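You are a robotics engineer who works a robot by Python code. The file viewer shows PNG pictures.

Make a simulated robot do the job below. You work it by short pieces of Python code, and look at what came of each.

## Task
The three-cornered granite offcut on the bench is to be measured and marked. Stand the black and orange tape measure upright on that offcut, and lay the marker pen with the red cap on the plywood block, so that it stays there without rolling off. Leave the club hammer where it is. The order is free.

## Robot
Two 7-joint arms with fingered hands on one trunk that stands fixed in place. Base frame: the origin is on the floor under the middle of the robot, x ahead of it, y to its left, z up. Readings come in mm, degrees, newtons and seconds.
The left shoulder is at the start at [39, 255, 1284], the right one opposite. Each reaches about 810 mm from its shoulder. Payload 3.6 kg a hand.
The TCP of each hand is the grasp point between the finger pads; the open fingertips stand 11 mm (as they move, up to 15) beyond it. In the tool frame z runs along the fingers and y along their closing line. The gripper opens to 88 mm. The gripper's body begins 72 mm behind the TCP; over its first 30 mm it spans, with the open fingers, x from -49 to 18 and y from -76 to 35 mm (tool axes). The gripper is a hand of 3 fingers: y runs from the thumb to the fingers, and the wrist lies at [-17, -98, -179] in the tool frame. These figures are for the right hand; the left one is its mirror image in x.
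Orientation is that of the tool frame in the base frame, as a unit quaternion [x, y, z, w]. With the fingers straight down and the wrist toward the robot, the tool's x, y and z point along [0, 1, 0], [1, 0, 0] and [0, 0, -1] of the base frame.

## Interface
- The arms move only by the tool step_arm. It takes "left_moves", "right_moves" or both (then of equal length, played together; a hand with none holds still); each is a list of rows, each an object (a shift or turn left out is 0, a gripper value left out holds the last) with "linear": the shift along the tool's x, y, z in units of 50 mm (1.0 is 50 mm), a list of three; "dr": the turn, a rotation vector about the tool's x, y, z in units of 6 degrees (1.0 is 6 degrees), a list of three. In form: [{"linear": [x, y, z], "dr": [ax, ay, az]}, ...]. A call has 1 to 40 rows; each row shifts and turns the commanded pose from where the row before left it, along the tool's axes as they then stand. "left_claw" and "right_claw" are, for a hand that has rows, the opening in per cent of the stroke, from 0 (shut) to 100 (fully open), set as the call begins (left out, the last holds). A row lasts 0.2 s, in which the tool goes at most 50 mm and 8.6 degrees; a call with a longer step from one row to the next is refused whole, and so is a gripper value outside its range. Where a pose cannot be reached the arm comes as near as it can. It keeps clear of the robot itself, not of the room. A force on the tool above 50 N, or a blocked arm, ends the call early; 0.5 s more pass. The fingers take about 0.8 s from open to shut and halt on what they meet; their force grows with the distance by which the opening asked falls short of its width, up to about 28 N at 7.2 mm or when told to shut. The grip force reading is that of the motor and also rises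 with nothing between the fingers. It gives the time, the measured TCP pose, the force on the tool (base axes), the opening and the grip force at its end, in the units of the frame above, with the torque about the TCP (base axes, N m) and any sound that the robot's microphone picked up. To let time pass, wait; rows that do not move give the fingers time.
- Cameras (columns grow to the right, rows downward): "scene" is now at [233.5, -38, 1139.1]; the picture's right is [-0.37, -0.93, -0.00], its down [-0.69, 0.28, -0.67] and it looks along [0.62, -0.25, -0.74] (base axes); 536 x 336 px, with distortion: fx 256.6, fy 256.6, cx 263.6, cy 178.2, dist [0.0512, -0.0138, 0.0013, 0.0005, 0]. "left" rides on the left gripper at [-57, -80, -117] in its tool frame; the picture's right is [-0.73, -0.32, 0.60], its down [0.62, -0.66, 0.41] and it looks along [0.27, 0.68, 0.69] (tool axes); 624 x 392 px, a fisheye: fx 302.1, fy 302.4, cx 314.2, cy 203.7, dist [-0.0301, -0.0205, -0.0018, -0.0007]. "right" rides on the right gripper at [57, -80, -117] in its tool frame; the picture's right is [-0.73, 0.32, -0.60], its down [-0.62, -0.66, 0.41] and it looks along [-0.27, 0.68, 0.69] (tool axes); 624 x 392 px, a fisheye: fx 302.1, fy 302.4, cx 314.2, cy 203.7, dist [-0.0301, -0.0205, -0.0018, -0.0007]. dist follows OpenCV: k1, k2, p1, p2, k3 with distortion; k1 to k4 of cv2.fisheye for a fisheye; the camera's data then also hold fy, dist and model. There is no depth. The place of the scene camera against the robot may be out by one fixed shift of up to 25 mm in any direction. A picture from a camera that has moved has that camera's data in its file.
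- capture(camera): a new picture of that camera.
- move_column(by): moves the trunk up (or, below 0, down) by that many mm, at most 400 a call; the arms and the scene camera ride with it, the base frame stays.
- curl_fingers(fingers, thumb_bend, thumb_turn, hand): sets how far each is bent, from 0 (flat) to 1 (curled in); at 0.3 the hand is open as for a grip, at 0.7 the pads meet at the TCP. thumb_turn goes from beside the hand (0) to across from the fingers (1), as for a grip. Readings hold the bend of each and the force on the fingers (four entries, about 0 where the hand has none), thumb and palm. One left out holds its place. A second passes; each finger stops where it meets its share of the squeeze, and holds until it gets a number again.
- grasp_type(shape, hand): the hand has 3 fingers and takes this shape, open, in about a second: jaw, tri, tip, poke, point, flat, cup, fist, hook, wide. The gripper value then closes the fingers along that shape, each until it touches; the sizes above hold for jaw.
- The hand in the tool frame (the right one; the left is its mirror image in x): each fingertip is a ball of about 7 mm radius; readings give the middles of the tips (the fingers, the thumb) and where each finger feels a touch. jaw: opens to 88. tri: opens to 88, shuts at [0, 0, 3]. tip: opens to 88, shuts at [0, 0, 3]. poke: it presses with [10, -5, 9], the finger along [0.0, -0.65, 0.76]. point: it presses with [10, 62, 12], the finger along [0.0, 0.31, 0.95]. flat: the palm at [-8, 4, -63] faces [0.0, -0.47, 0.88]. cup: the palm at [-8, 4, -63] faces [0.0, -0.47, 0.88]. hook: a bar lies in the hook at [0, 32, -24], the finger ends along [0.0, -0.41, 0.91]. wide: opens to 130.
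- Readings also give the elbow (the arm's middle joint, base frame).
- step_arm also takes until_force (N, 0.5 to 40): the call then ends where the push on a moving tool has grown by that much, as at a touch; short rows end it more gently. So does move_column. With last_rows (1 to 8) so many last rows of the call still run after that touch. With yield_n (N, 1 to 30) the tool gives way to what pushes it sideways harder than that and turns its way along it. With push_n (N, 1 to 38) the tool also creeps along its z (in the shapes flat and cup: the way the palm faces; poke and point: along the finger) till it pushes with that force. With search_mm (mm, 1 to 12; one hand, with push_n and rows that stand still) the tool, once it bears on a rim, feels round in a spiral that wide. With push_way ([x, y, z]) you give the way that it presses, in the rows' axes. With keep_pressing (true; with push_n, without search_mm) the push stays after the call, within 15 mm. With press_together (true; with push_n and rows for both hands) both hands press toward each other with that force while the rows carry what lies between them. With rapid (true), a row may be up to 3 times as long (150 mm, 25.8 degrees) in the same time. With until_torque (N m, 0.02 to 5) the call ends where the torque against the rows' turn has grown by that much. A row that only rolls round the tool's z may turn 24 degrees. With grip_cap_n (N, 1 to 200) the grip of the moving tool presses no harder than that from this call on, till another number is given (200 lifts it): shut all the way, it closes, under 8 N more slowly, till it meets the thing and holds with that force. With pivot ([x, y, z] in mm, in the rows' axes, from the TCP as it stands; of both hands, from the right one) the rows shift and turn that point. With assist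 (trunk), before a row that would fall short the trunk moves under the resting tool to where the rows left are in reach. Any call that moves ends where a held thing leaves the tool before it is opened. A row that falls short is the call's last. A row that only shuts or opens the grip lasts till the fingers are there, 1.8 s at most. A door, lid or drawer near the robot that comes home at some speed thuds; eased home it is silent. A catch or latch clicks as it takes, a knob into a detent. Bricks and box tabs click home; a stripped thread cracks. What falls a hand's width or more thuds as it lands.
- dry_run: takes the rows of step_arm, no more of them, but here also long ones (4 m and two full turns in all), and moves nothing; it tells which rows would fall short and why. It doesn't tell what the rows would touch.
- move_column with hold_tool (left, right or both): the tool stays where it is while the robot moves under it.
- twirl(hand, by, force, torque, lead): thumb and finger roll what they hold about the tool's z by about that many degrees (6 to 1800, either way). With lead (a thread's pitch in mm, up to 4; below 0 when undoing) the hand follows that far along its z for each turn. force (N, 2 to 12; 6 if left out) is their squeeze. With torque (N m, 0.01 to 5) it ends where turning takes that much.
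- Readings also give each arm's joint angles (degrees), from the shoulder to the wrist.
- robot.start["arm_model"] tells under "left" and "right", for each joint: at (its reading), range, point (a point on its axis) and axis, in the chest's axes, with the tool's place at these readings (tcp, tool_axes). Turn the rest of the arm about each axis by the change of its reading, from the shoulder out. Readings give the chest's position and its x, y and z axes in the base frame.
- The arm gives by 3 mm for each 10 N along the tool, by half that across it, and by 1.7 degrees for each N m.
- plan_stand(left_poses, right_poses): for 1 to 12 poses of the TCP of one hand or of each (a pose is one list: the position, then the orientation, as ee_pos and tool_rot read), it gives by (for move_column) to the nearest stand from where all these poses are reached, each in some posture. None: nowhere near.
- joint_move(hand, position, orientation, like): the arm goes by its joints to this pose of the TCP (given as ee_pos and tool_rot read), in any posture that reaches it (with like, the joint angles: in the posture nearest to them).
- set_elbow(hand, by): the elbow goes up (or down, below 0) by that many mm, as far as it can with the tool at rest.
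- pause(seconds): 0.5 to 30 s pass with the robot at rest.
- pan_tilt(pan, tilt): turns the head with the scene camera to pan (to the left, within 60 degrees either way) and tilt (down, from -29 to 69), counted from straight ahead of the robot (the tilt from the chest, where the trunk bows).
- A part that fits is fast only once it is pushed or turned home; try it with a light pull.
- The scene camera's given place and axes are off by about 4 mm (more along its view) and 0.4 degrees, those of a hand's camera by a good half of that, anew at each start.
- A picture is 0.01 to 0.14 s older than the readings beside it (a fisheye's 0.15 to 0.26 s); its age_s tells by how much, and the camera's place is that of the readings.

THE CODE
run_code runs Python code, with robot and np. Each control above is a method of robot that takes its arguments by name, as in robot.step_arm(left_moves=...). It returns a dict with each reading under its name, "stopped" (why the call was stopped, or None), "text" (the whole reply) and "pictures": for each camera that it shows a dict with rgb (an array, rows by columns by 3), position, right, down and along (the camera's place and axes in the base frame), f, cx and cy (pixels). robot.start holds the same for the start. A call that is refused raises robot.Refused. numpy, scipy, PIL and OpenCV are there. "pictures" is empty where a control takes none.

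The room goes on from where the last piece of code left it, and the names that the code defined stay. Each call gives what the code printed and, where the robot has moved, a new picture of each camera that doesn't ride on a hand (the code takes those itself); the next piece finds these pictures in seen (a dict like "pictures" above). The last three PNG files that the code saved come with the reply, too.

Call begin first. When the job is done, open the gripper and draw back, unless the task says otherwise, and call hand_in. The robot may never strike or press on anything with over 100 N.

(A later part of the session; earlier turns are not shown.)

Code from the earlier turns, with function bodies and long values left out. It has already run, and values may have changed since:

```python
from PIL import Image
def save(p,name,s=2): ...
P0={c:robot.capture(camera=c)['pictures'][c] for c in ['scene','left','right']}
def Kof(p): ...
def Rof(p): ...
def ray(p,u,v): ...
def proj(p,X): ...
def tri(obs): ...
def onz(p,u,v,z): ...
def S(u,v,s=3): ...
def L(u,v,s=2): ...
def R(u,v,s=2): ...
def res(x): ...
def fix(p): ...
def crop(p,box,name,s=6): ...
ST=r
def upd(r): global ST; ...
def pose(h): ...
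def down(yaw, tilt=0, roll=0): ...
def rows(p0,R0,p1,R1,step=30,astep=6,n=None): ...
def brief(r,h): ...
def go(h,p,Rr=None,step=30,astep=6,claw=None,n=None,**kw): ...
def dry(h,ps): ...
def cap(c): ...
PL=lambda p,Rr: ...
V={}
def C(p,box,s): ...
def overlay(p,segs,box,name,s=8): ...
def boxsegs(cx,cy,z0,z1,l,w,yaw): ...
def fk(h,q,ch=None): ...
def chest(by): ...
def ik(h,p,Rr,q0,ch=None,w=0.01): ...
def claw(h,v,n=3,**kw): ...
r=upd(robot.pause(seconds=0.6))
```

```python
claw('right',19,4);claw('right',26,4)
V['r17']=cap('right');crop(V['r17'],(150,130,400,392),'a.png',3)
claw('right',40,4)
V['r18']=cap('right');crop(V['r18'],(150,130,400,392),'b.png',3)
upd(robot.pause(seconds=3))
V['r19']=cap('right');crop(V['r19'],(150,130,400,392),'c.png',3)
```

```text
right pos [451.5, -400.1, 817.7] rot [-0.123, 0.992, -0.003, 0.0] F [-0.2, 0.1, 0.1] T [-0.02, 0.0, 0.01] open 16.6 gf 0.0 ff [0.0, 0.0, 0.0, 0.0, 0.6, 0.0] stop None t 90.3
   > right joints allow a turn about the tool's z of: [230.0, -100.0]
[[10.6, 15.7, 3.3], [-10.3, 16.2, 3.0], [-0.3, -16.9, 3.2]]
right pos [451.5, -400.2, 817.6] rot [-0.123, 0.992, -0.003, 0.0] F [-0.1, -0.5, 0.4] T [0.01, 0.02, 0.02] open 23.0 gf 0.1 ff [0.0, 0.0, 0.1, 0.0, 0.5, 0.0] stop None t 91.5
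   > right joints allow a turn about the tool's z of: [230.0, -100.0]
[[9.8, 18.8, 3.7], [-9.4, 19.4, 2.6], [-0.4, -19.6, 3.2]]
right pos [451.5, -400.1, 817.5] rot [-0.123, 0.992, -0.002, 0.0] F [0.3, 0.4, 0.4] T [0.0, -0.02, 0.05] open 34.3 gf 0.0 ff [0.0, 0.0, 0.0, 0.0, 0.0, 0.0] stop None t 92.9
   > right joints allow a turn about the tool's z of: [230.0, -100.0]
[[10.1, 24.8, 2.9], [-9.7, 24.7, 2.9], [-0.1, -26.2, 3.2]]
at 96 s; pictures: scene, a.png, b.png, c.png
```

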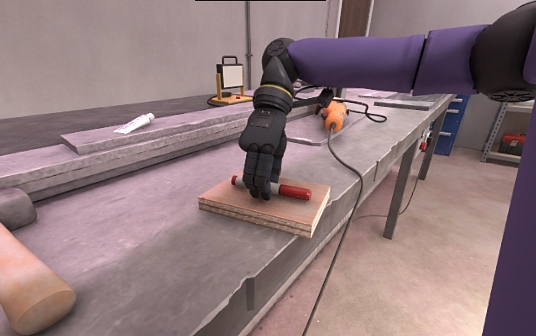

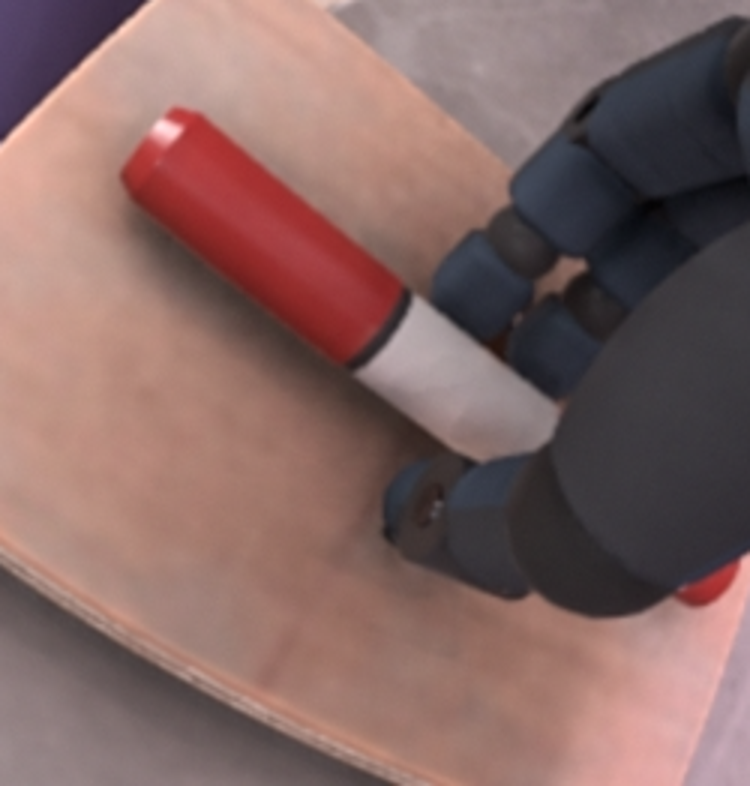

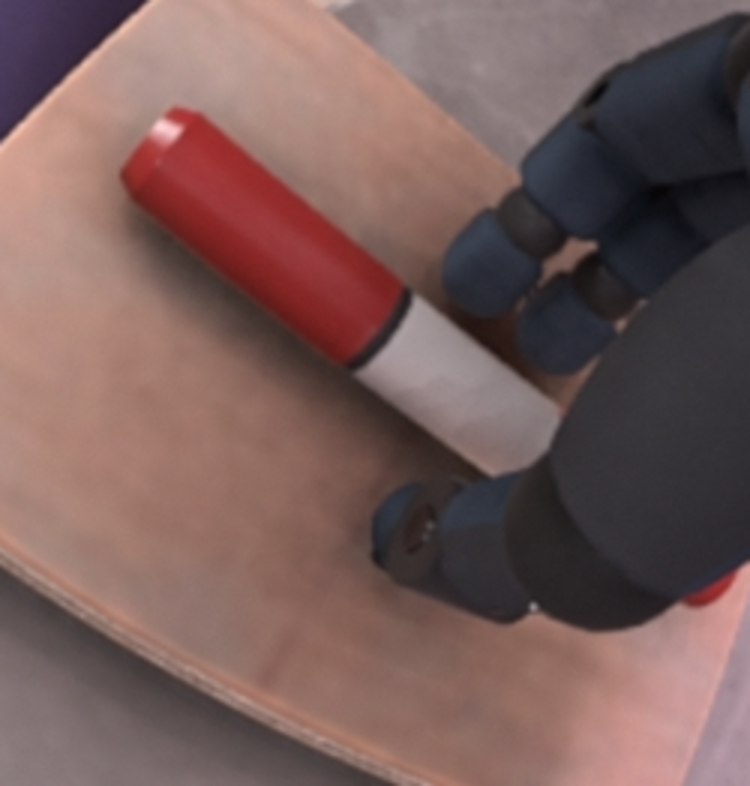

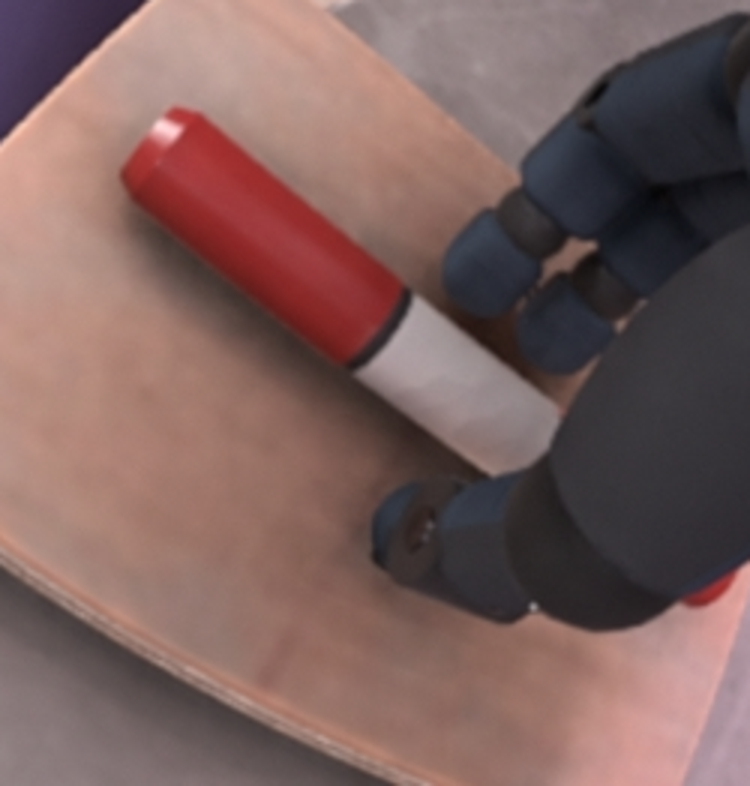

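```python
go('right',[451.5,-400.1,850],down(104),step=4)
go('right',[451.5,-400.1,950],down(95),step=20,claw=100)
V['r20']=cap('right');save(V['r20'],'a.png')
dry('right',[([380,-470,1000],down(60))])
go('right',[380,-470,1000],down(60),step=20)
r=upd(robot.move_column(by=150));brief(r,'right');print(r['left_ee_pos'],r['chest position'])
upd(robot.pan_tilt(pan=-21.9,tilt=47.6))
V['s21']=cap('scene')
upd(robot.pause(seconds=8))
V['s22']=cap('scene');save(V['s22'],'b.png',3)
print(V['s22']['position'],P0['scene']['position'])
Image.fromarray(((V['s22']['rgb'].astype(float)+P0['scene']['rgb'])/2).astype(np.uint8)).resize((1608,1008),Image.BICUBIC).save('c.png')
```

```text
right pos [450.6, -400.9, 848.5] rot [-0.123, 0.992, 0.002, -0.003] F [0.0, 0.0, 0.9] T [-0.01, 0.02, 0.0] open 34.3 gf 0.1 ff [0.1, 0.0, 0.0, 0.0, 0.0, 0.0] stop None t 98.0
   > right joints allow a turn about the tool's z of: [230.0, -100.0]
right pos [451.7, -400.7, 949.8] rot [-0.042, 0.999, 0.002, 0.005] F [-0.5, -0.5, 0.4] T [-0.04, -0.02, 0.02] open 81.0 gf 0.1 ff [0.0, 0.0, 0.1, 0.0, 0.0, 0.0] stop None t 99.6
   > right joints allow a turn about the tool's z of: [150.0, -110.0]
5 every row is in reach
right fingertips at the last pose, as now bent (base frame): [[397.0, -421.0, 998.0], [414.0, -431.0, 997.0], [354.0, -514.0, 1000.0]]
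right pos [380.7, -472.3, 1001.4] rot [0.262, 0.965, 0.002, -0.004] F [0.4, -0.4, -0.3] T [-0.02, 0.01, 0.01] open 80.6 gf 0.1 ff [0.1, 0.0, 0.0, 0.0, 0.0, 0.0] stop None t 103.2
   > right joints allow a turn about the tool's z of: [60.0, -50.0]
right pos [380.6, -470.5, 1150.0] rot [0.261, 0.965, -0.003, -0.002] F [-0.2, 0.7, -0.2] T [0.0, 0.0, 0.0] open 80.6 gf 0.1 ff [0.1, 0.1, 0.0, 0.0, 0.0, 0.0] stop None t 106.0
[432.5, 333.4, 1212.0] [23.6, -0.1, 1282.0]
[ 223.76227321  -50.3531418  1120.03458636] [ 223.46227321  -51.5531418  1121.63458636]
at 118 s; pictures: scene, a.png, b.png, c.png
```

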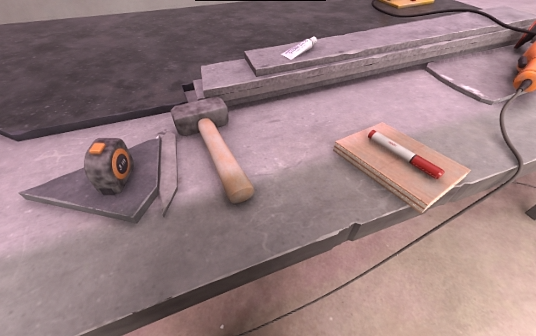

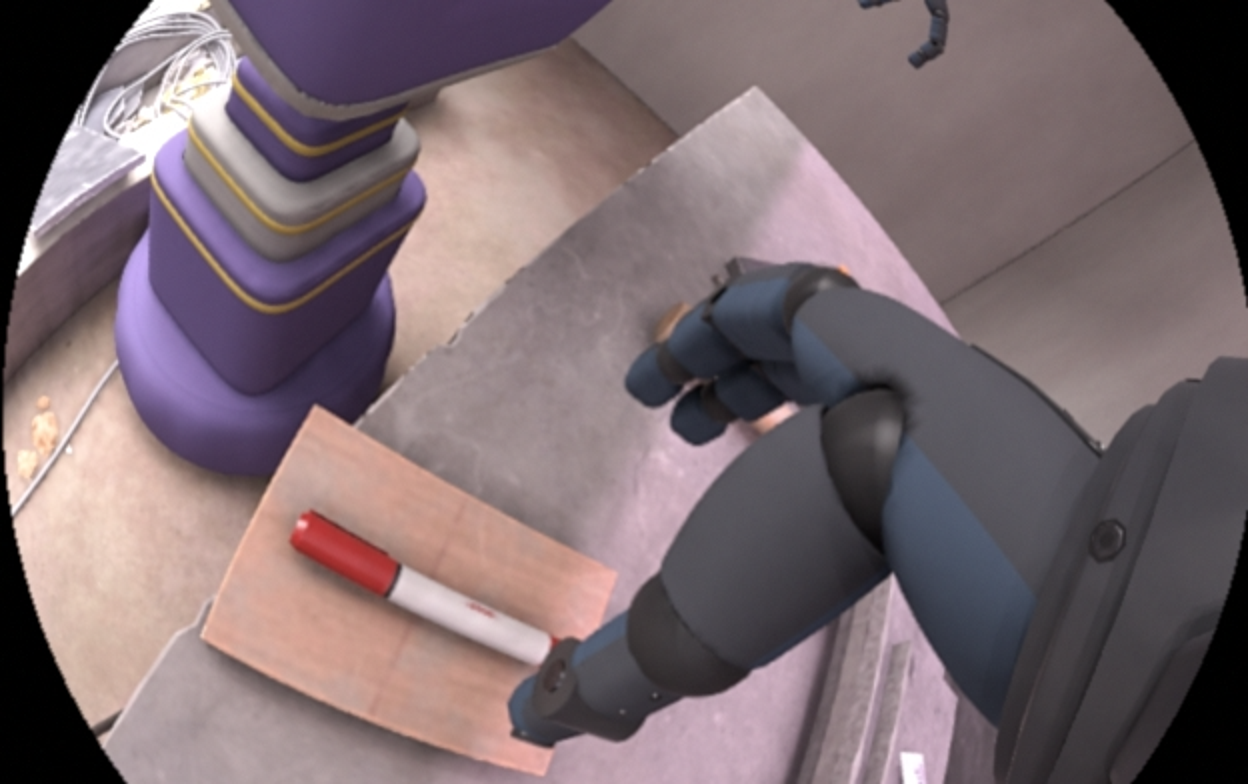

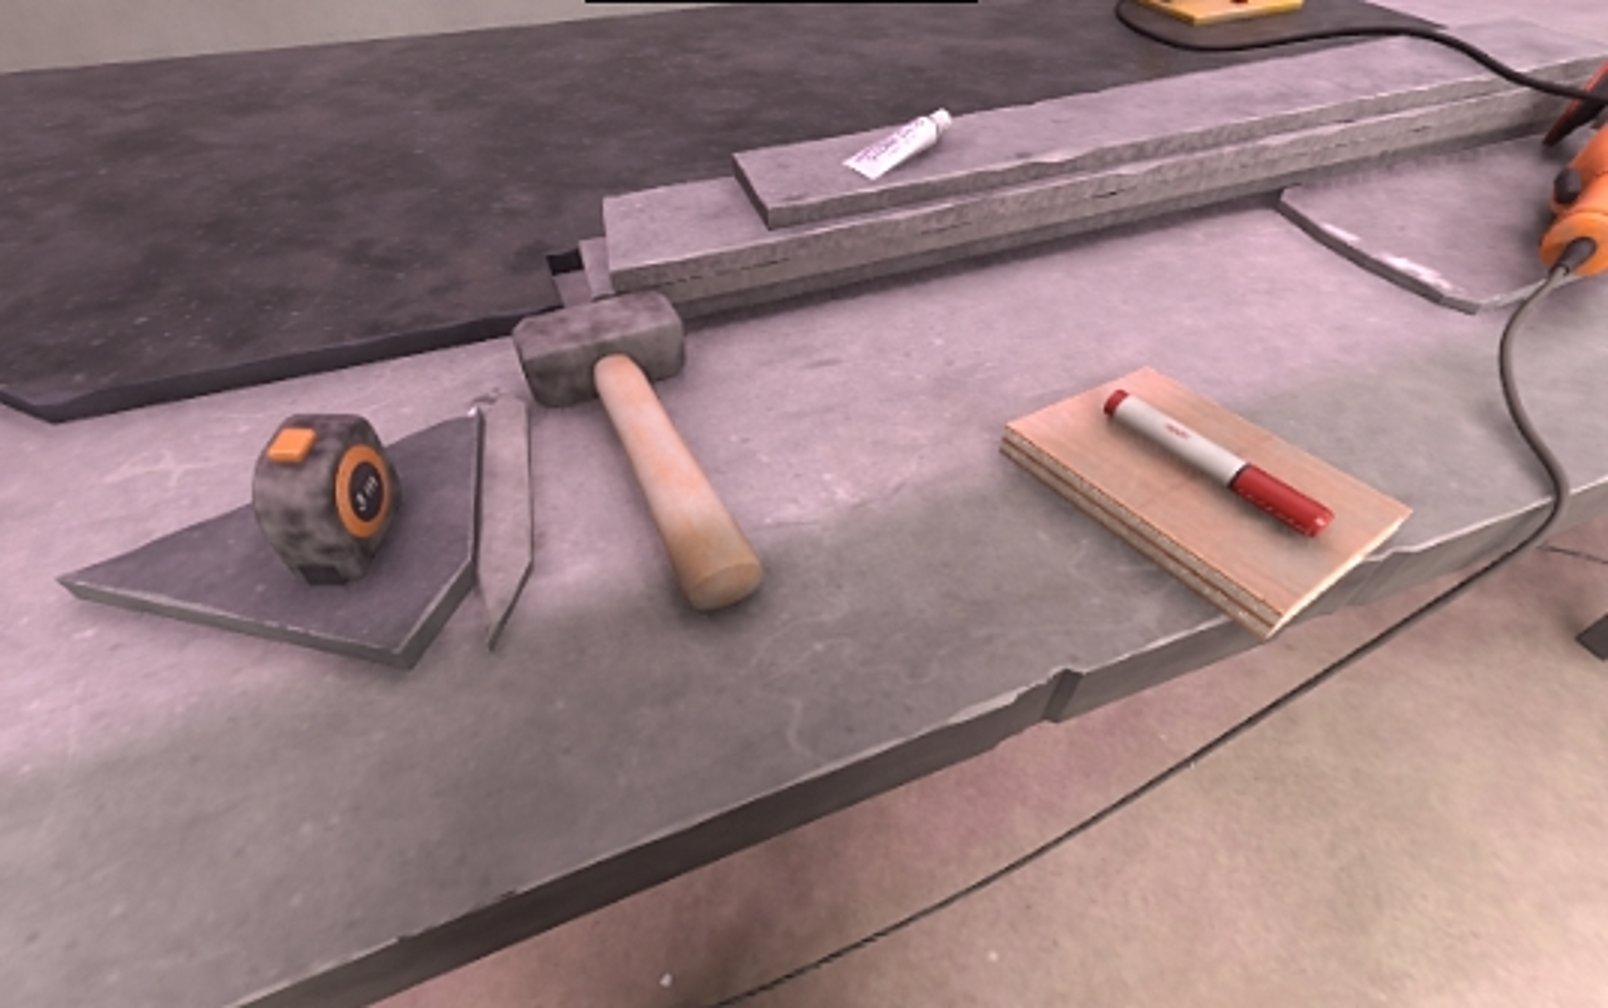

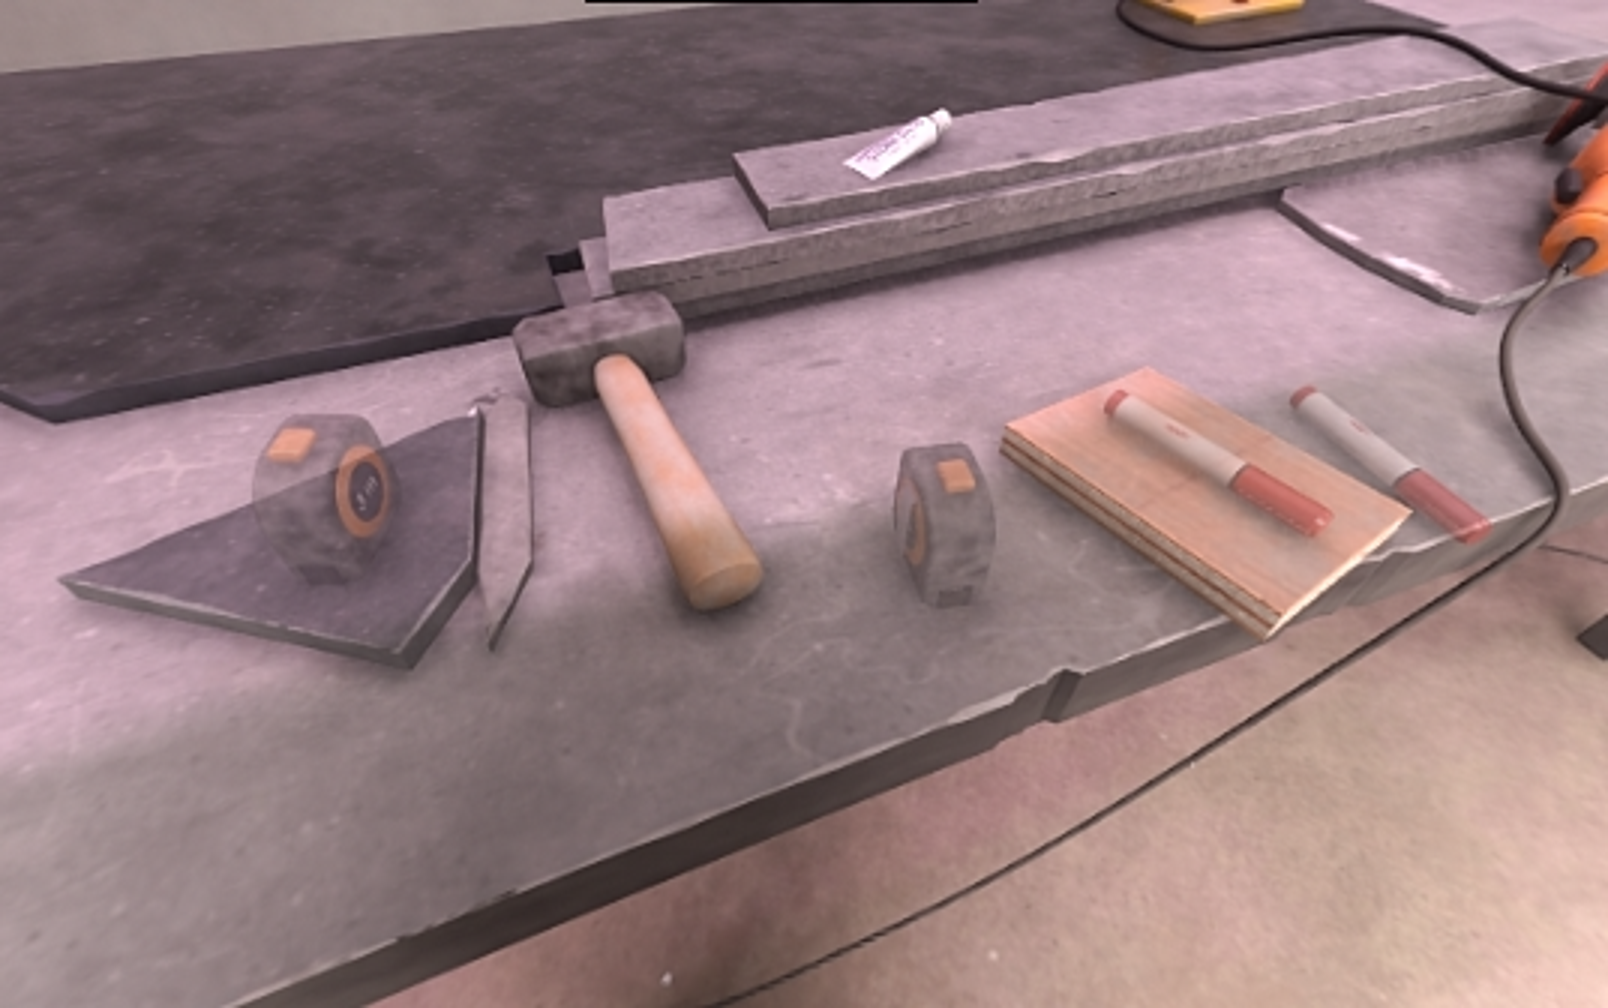

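Request:
hand_in()

```text
Handed in.
```

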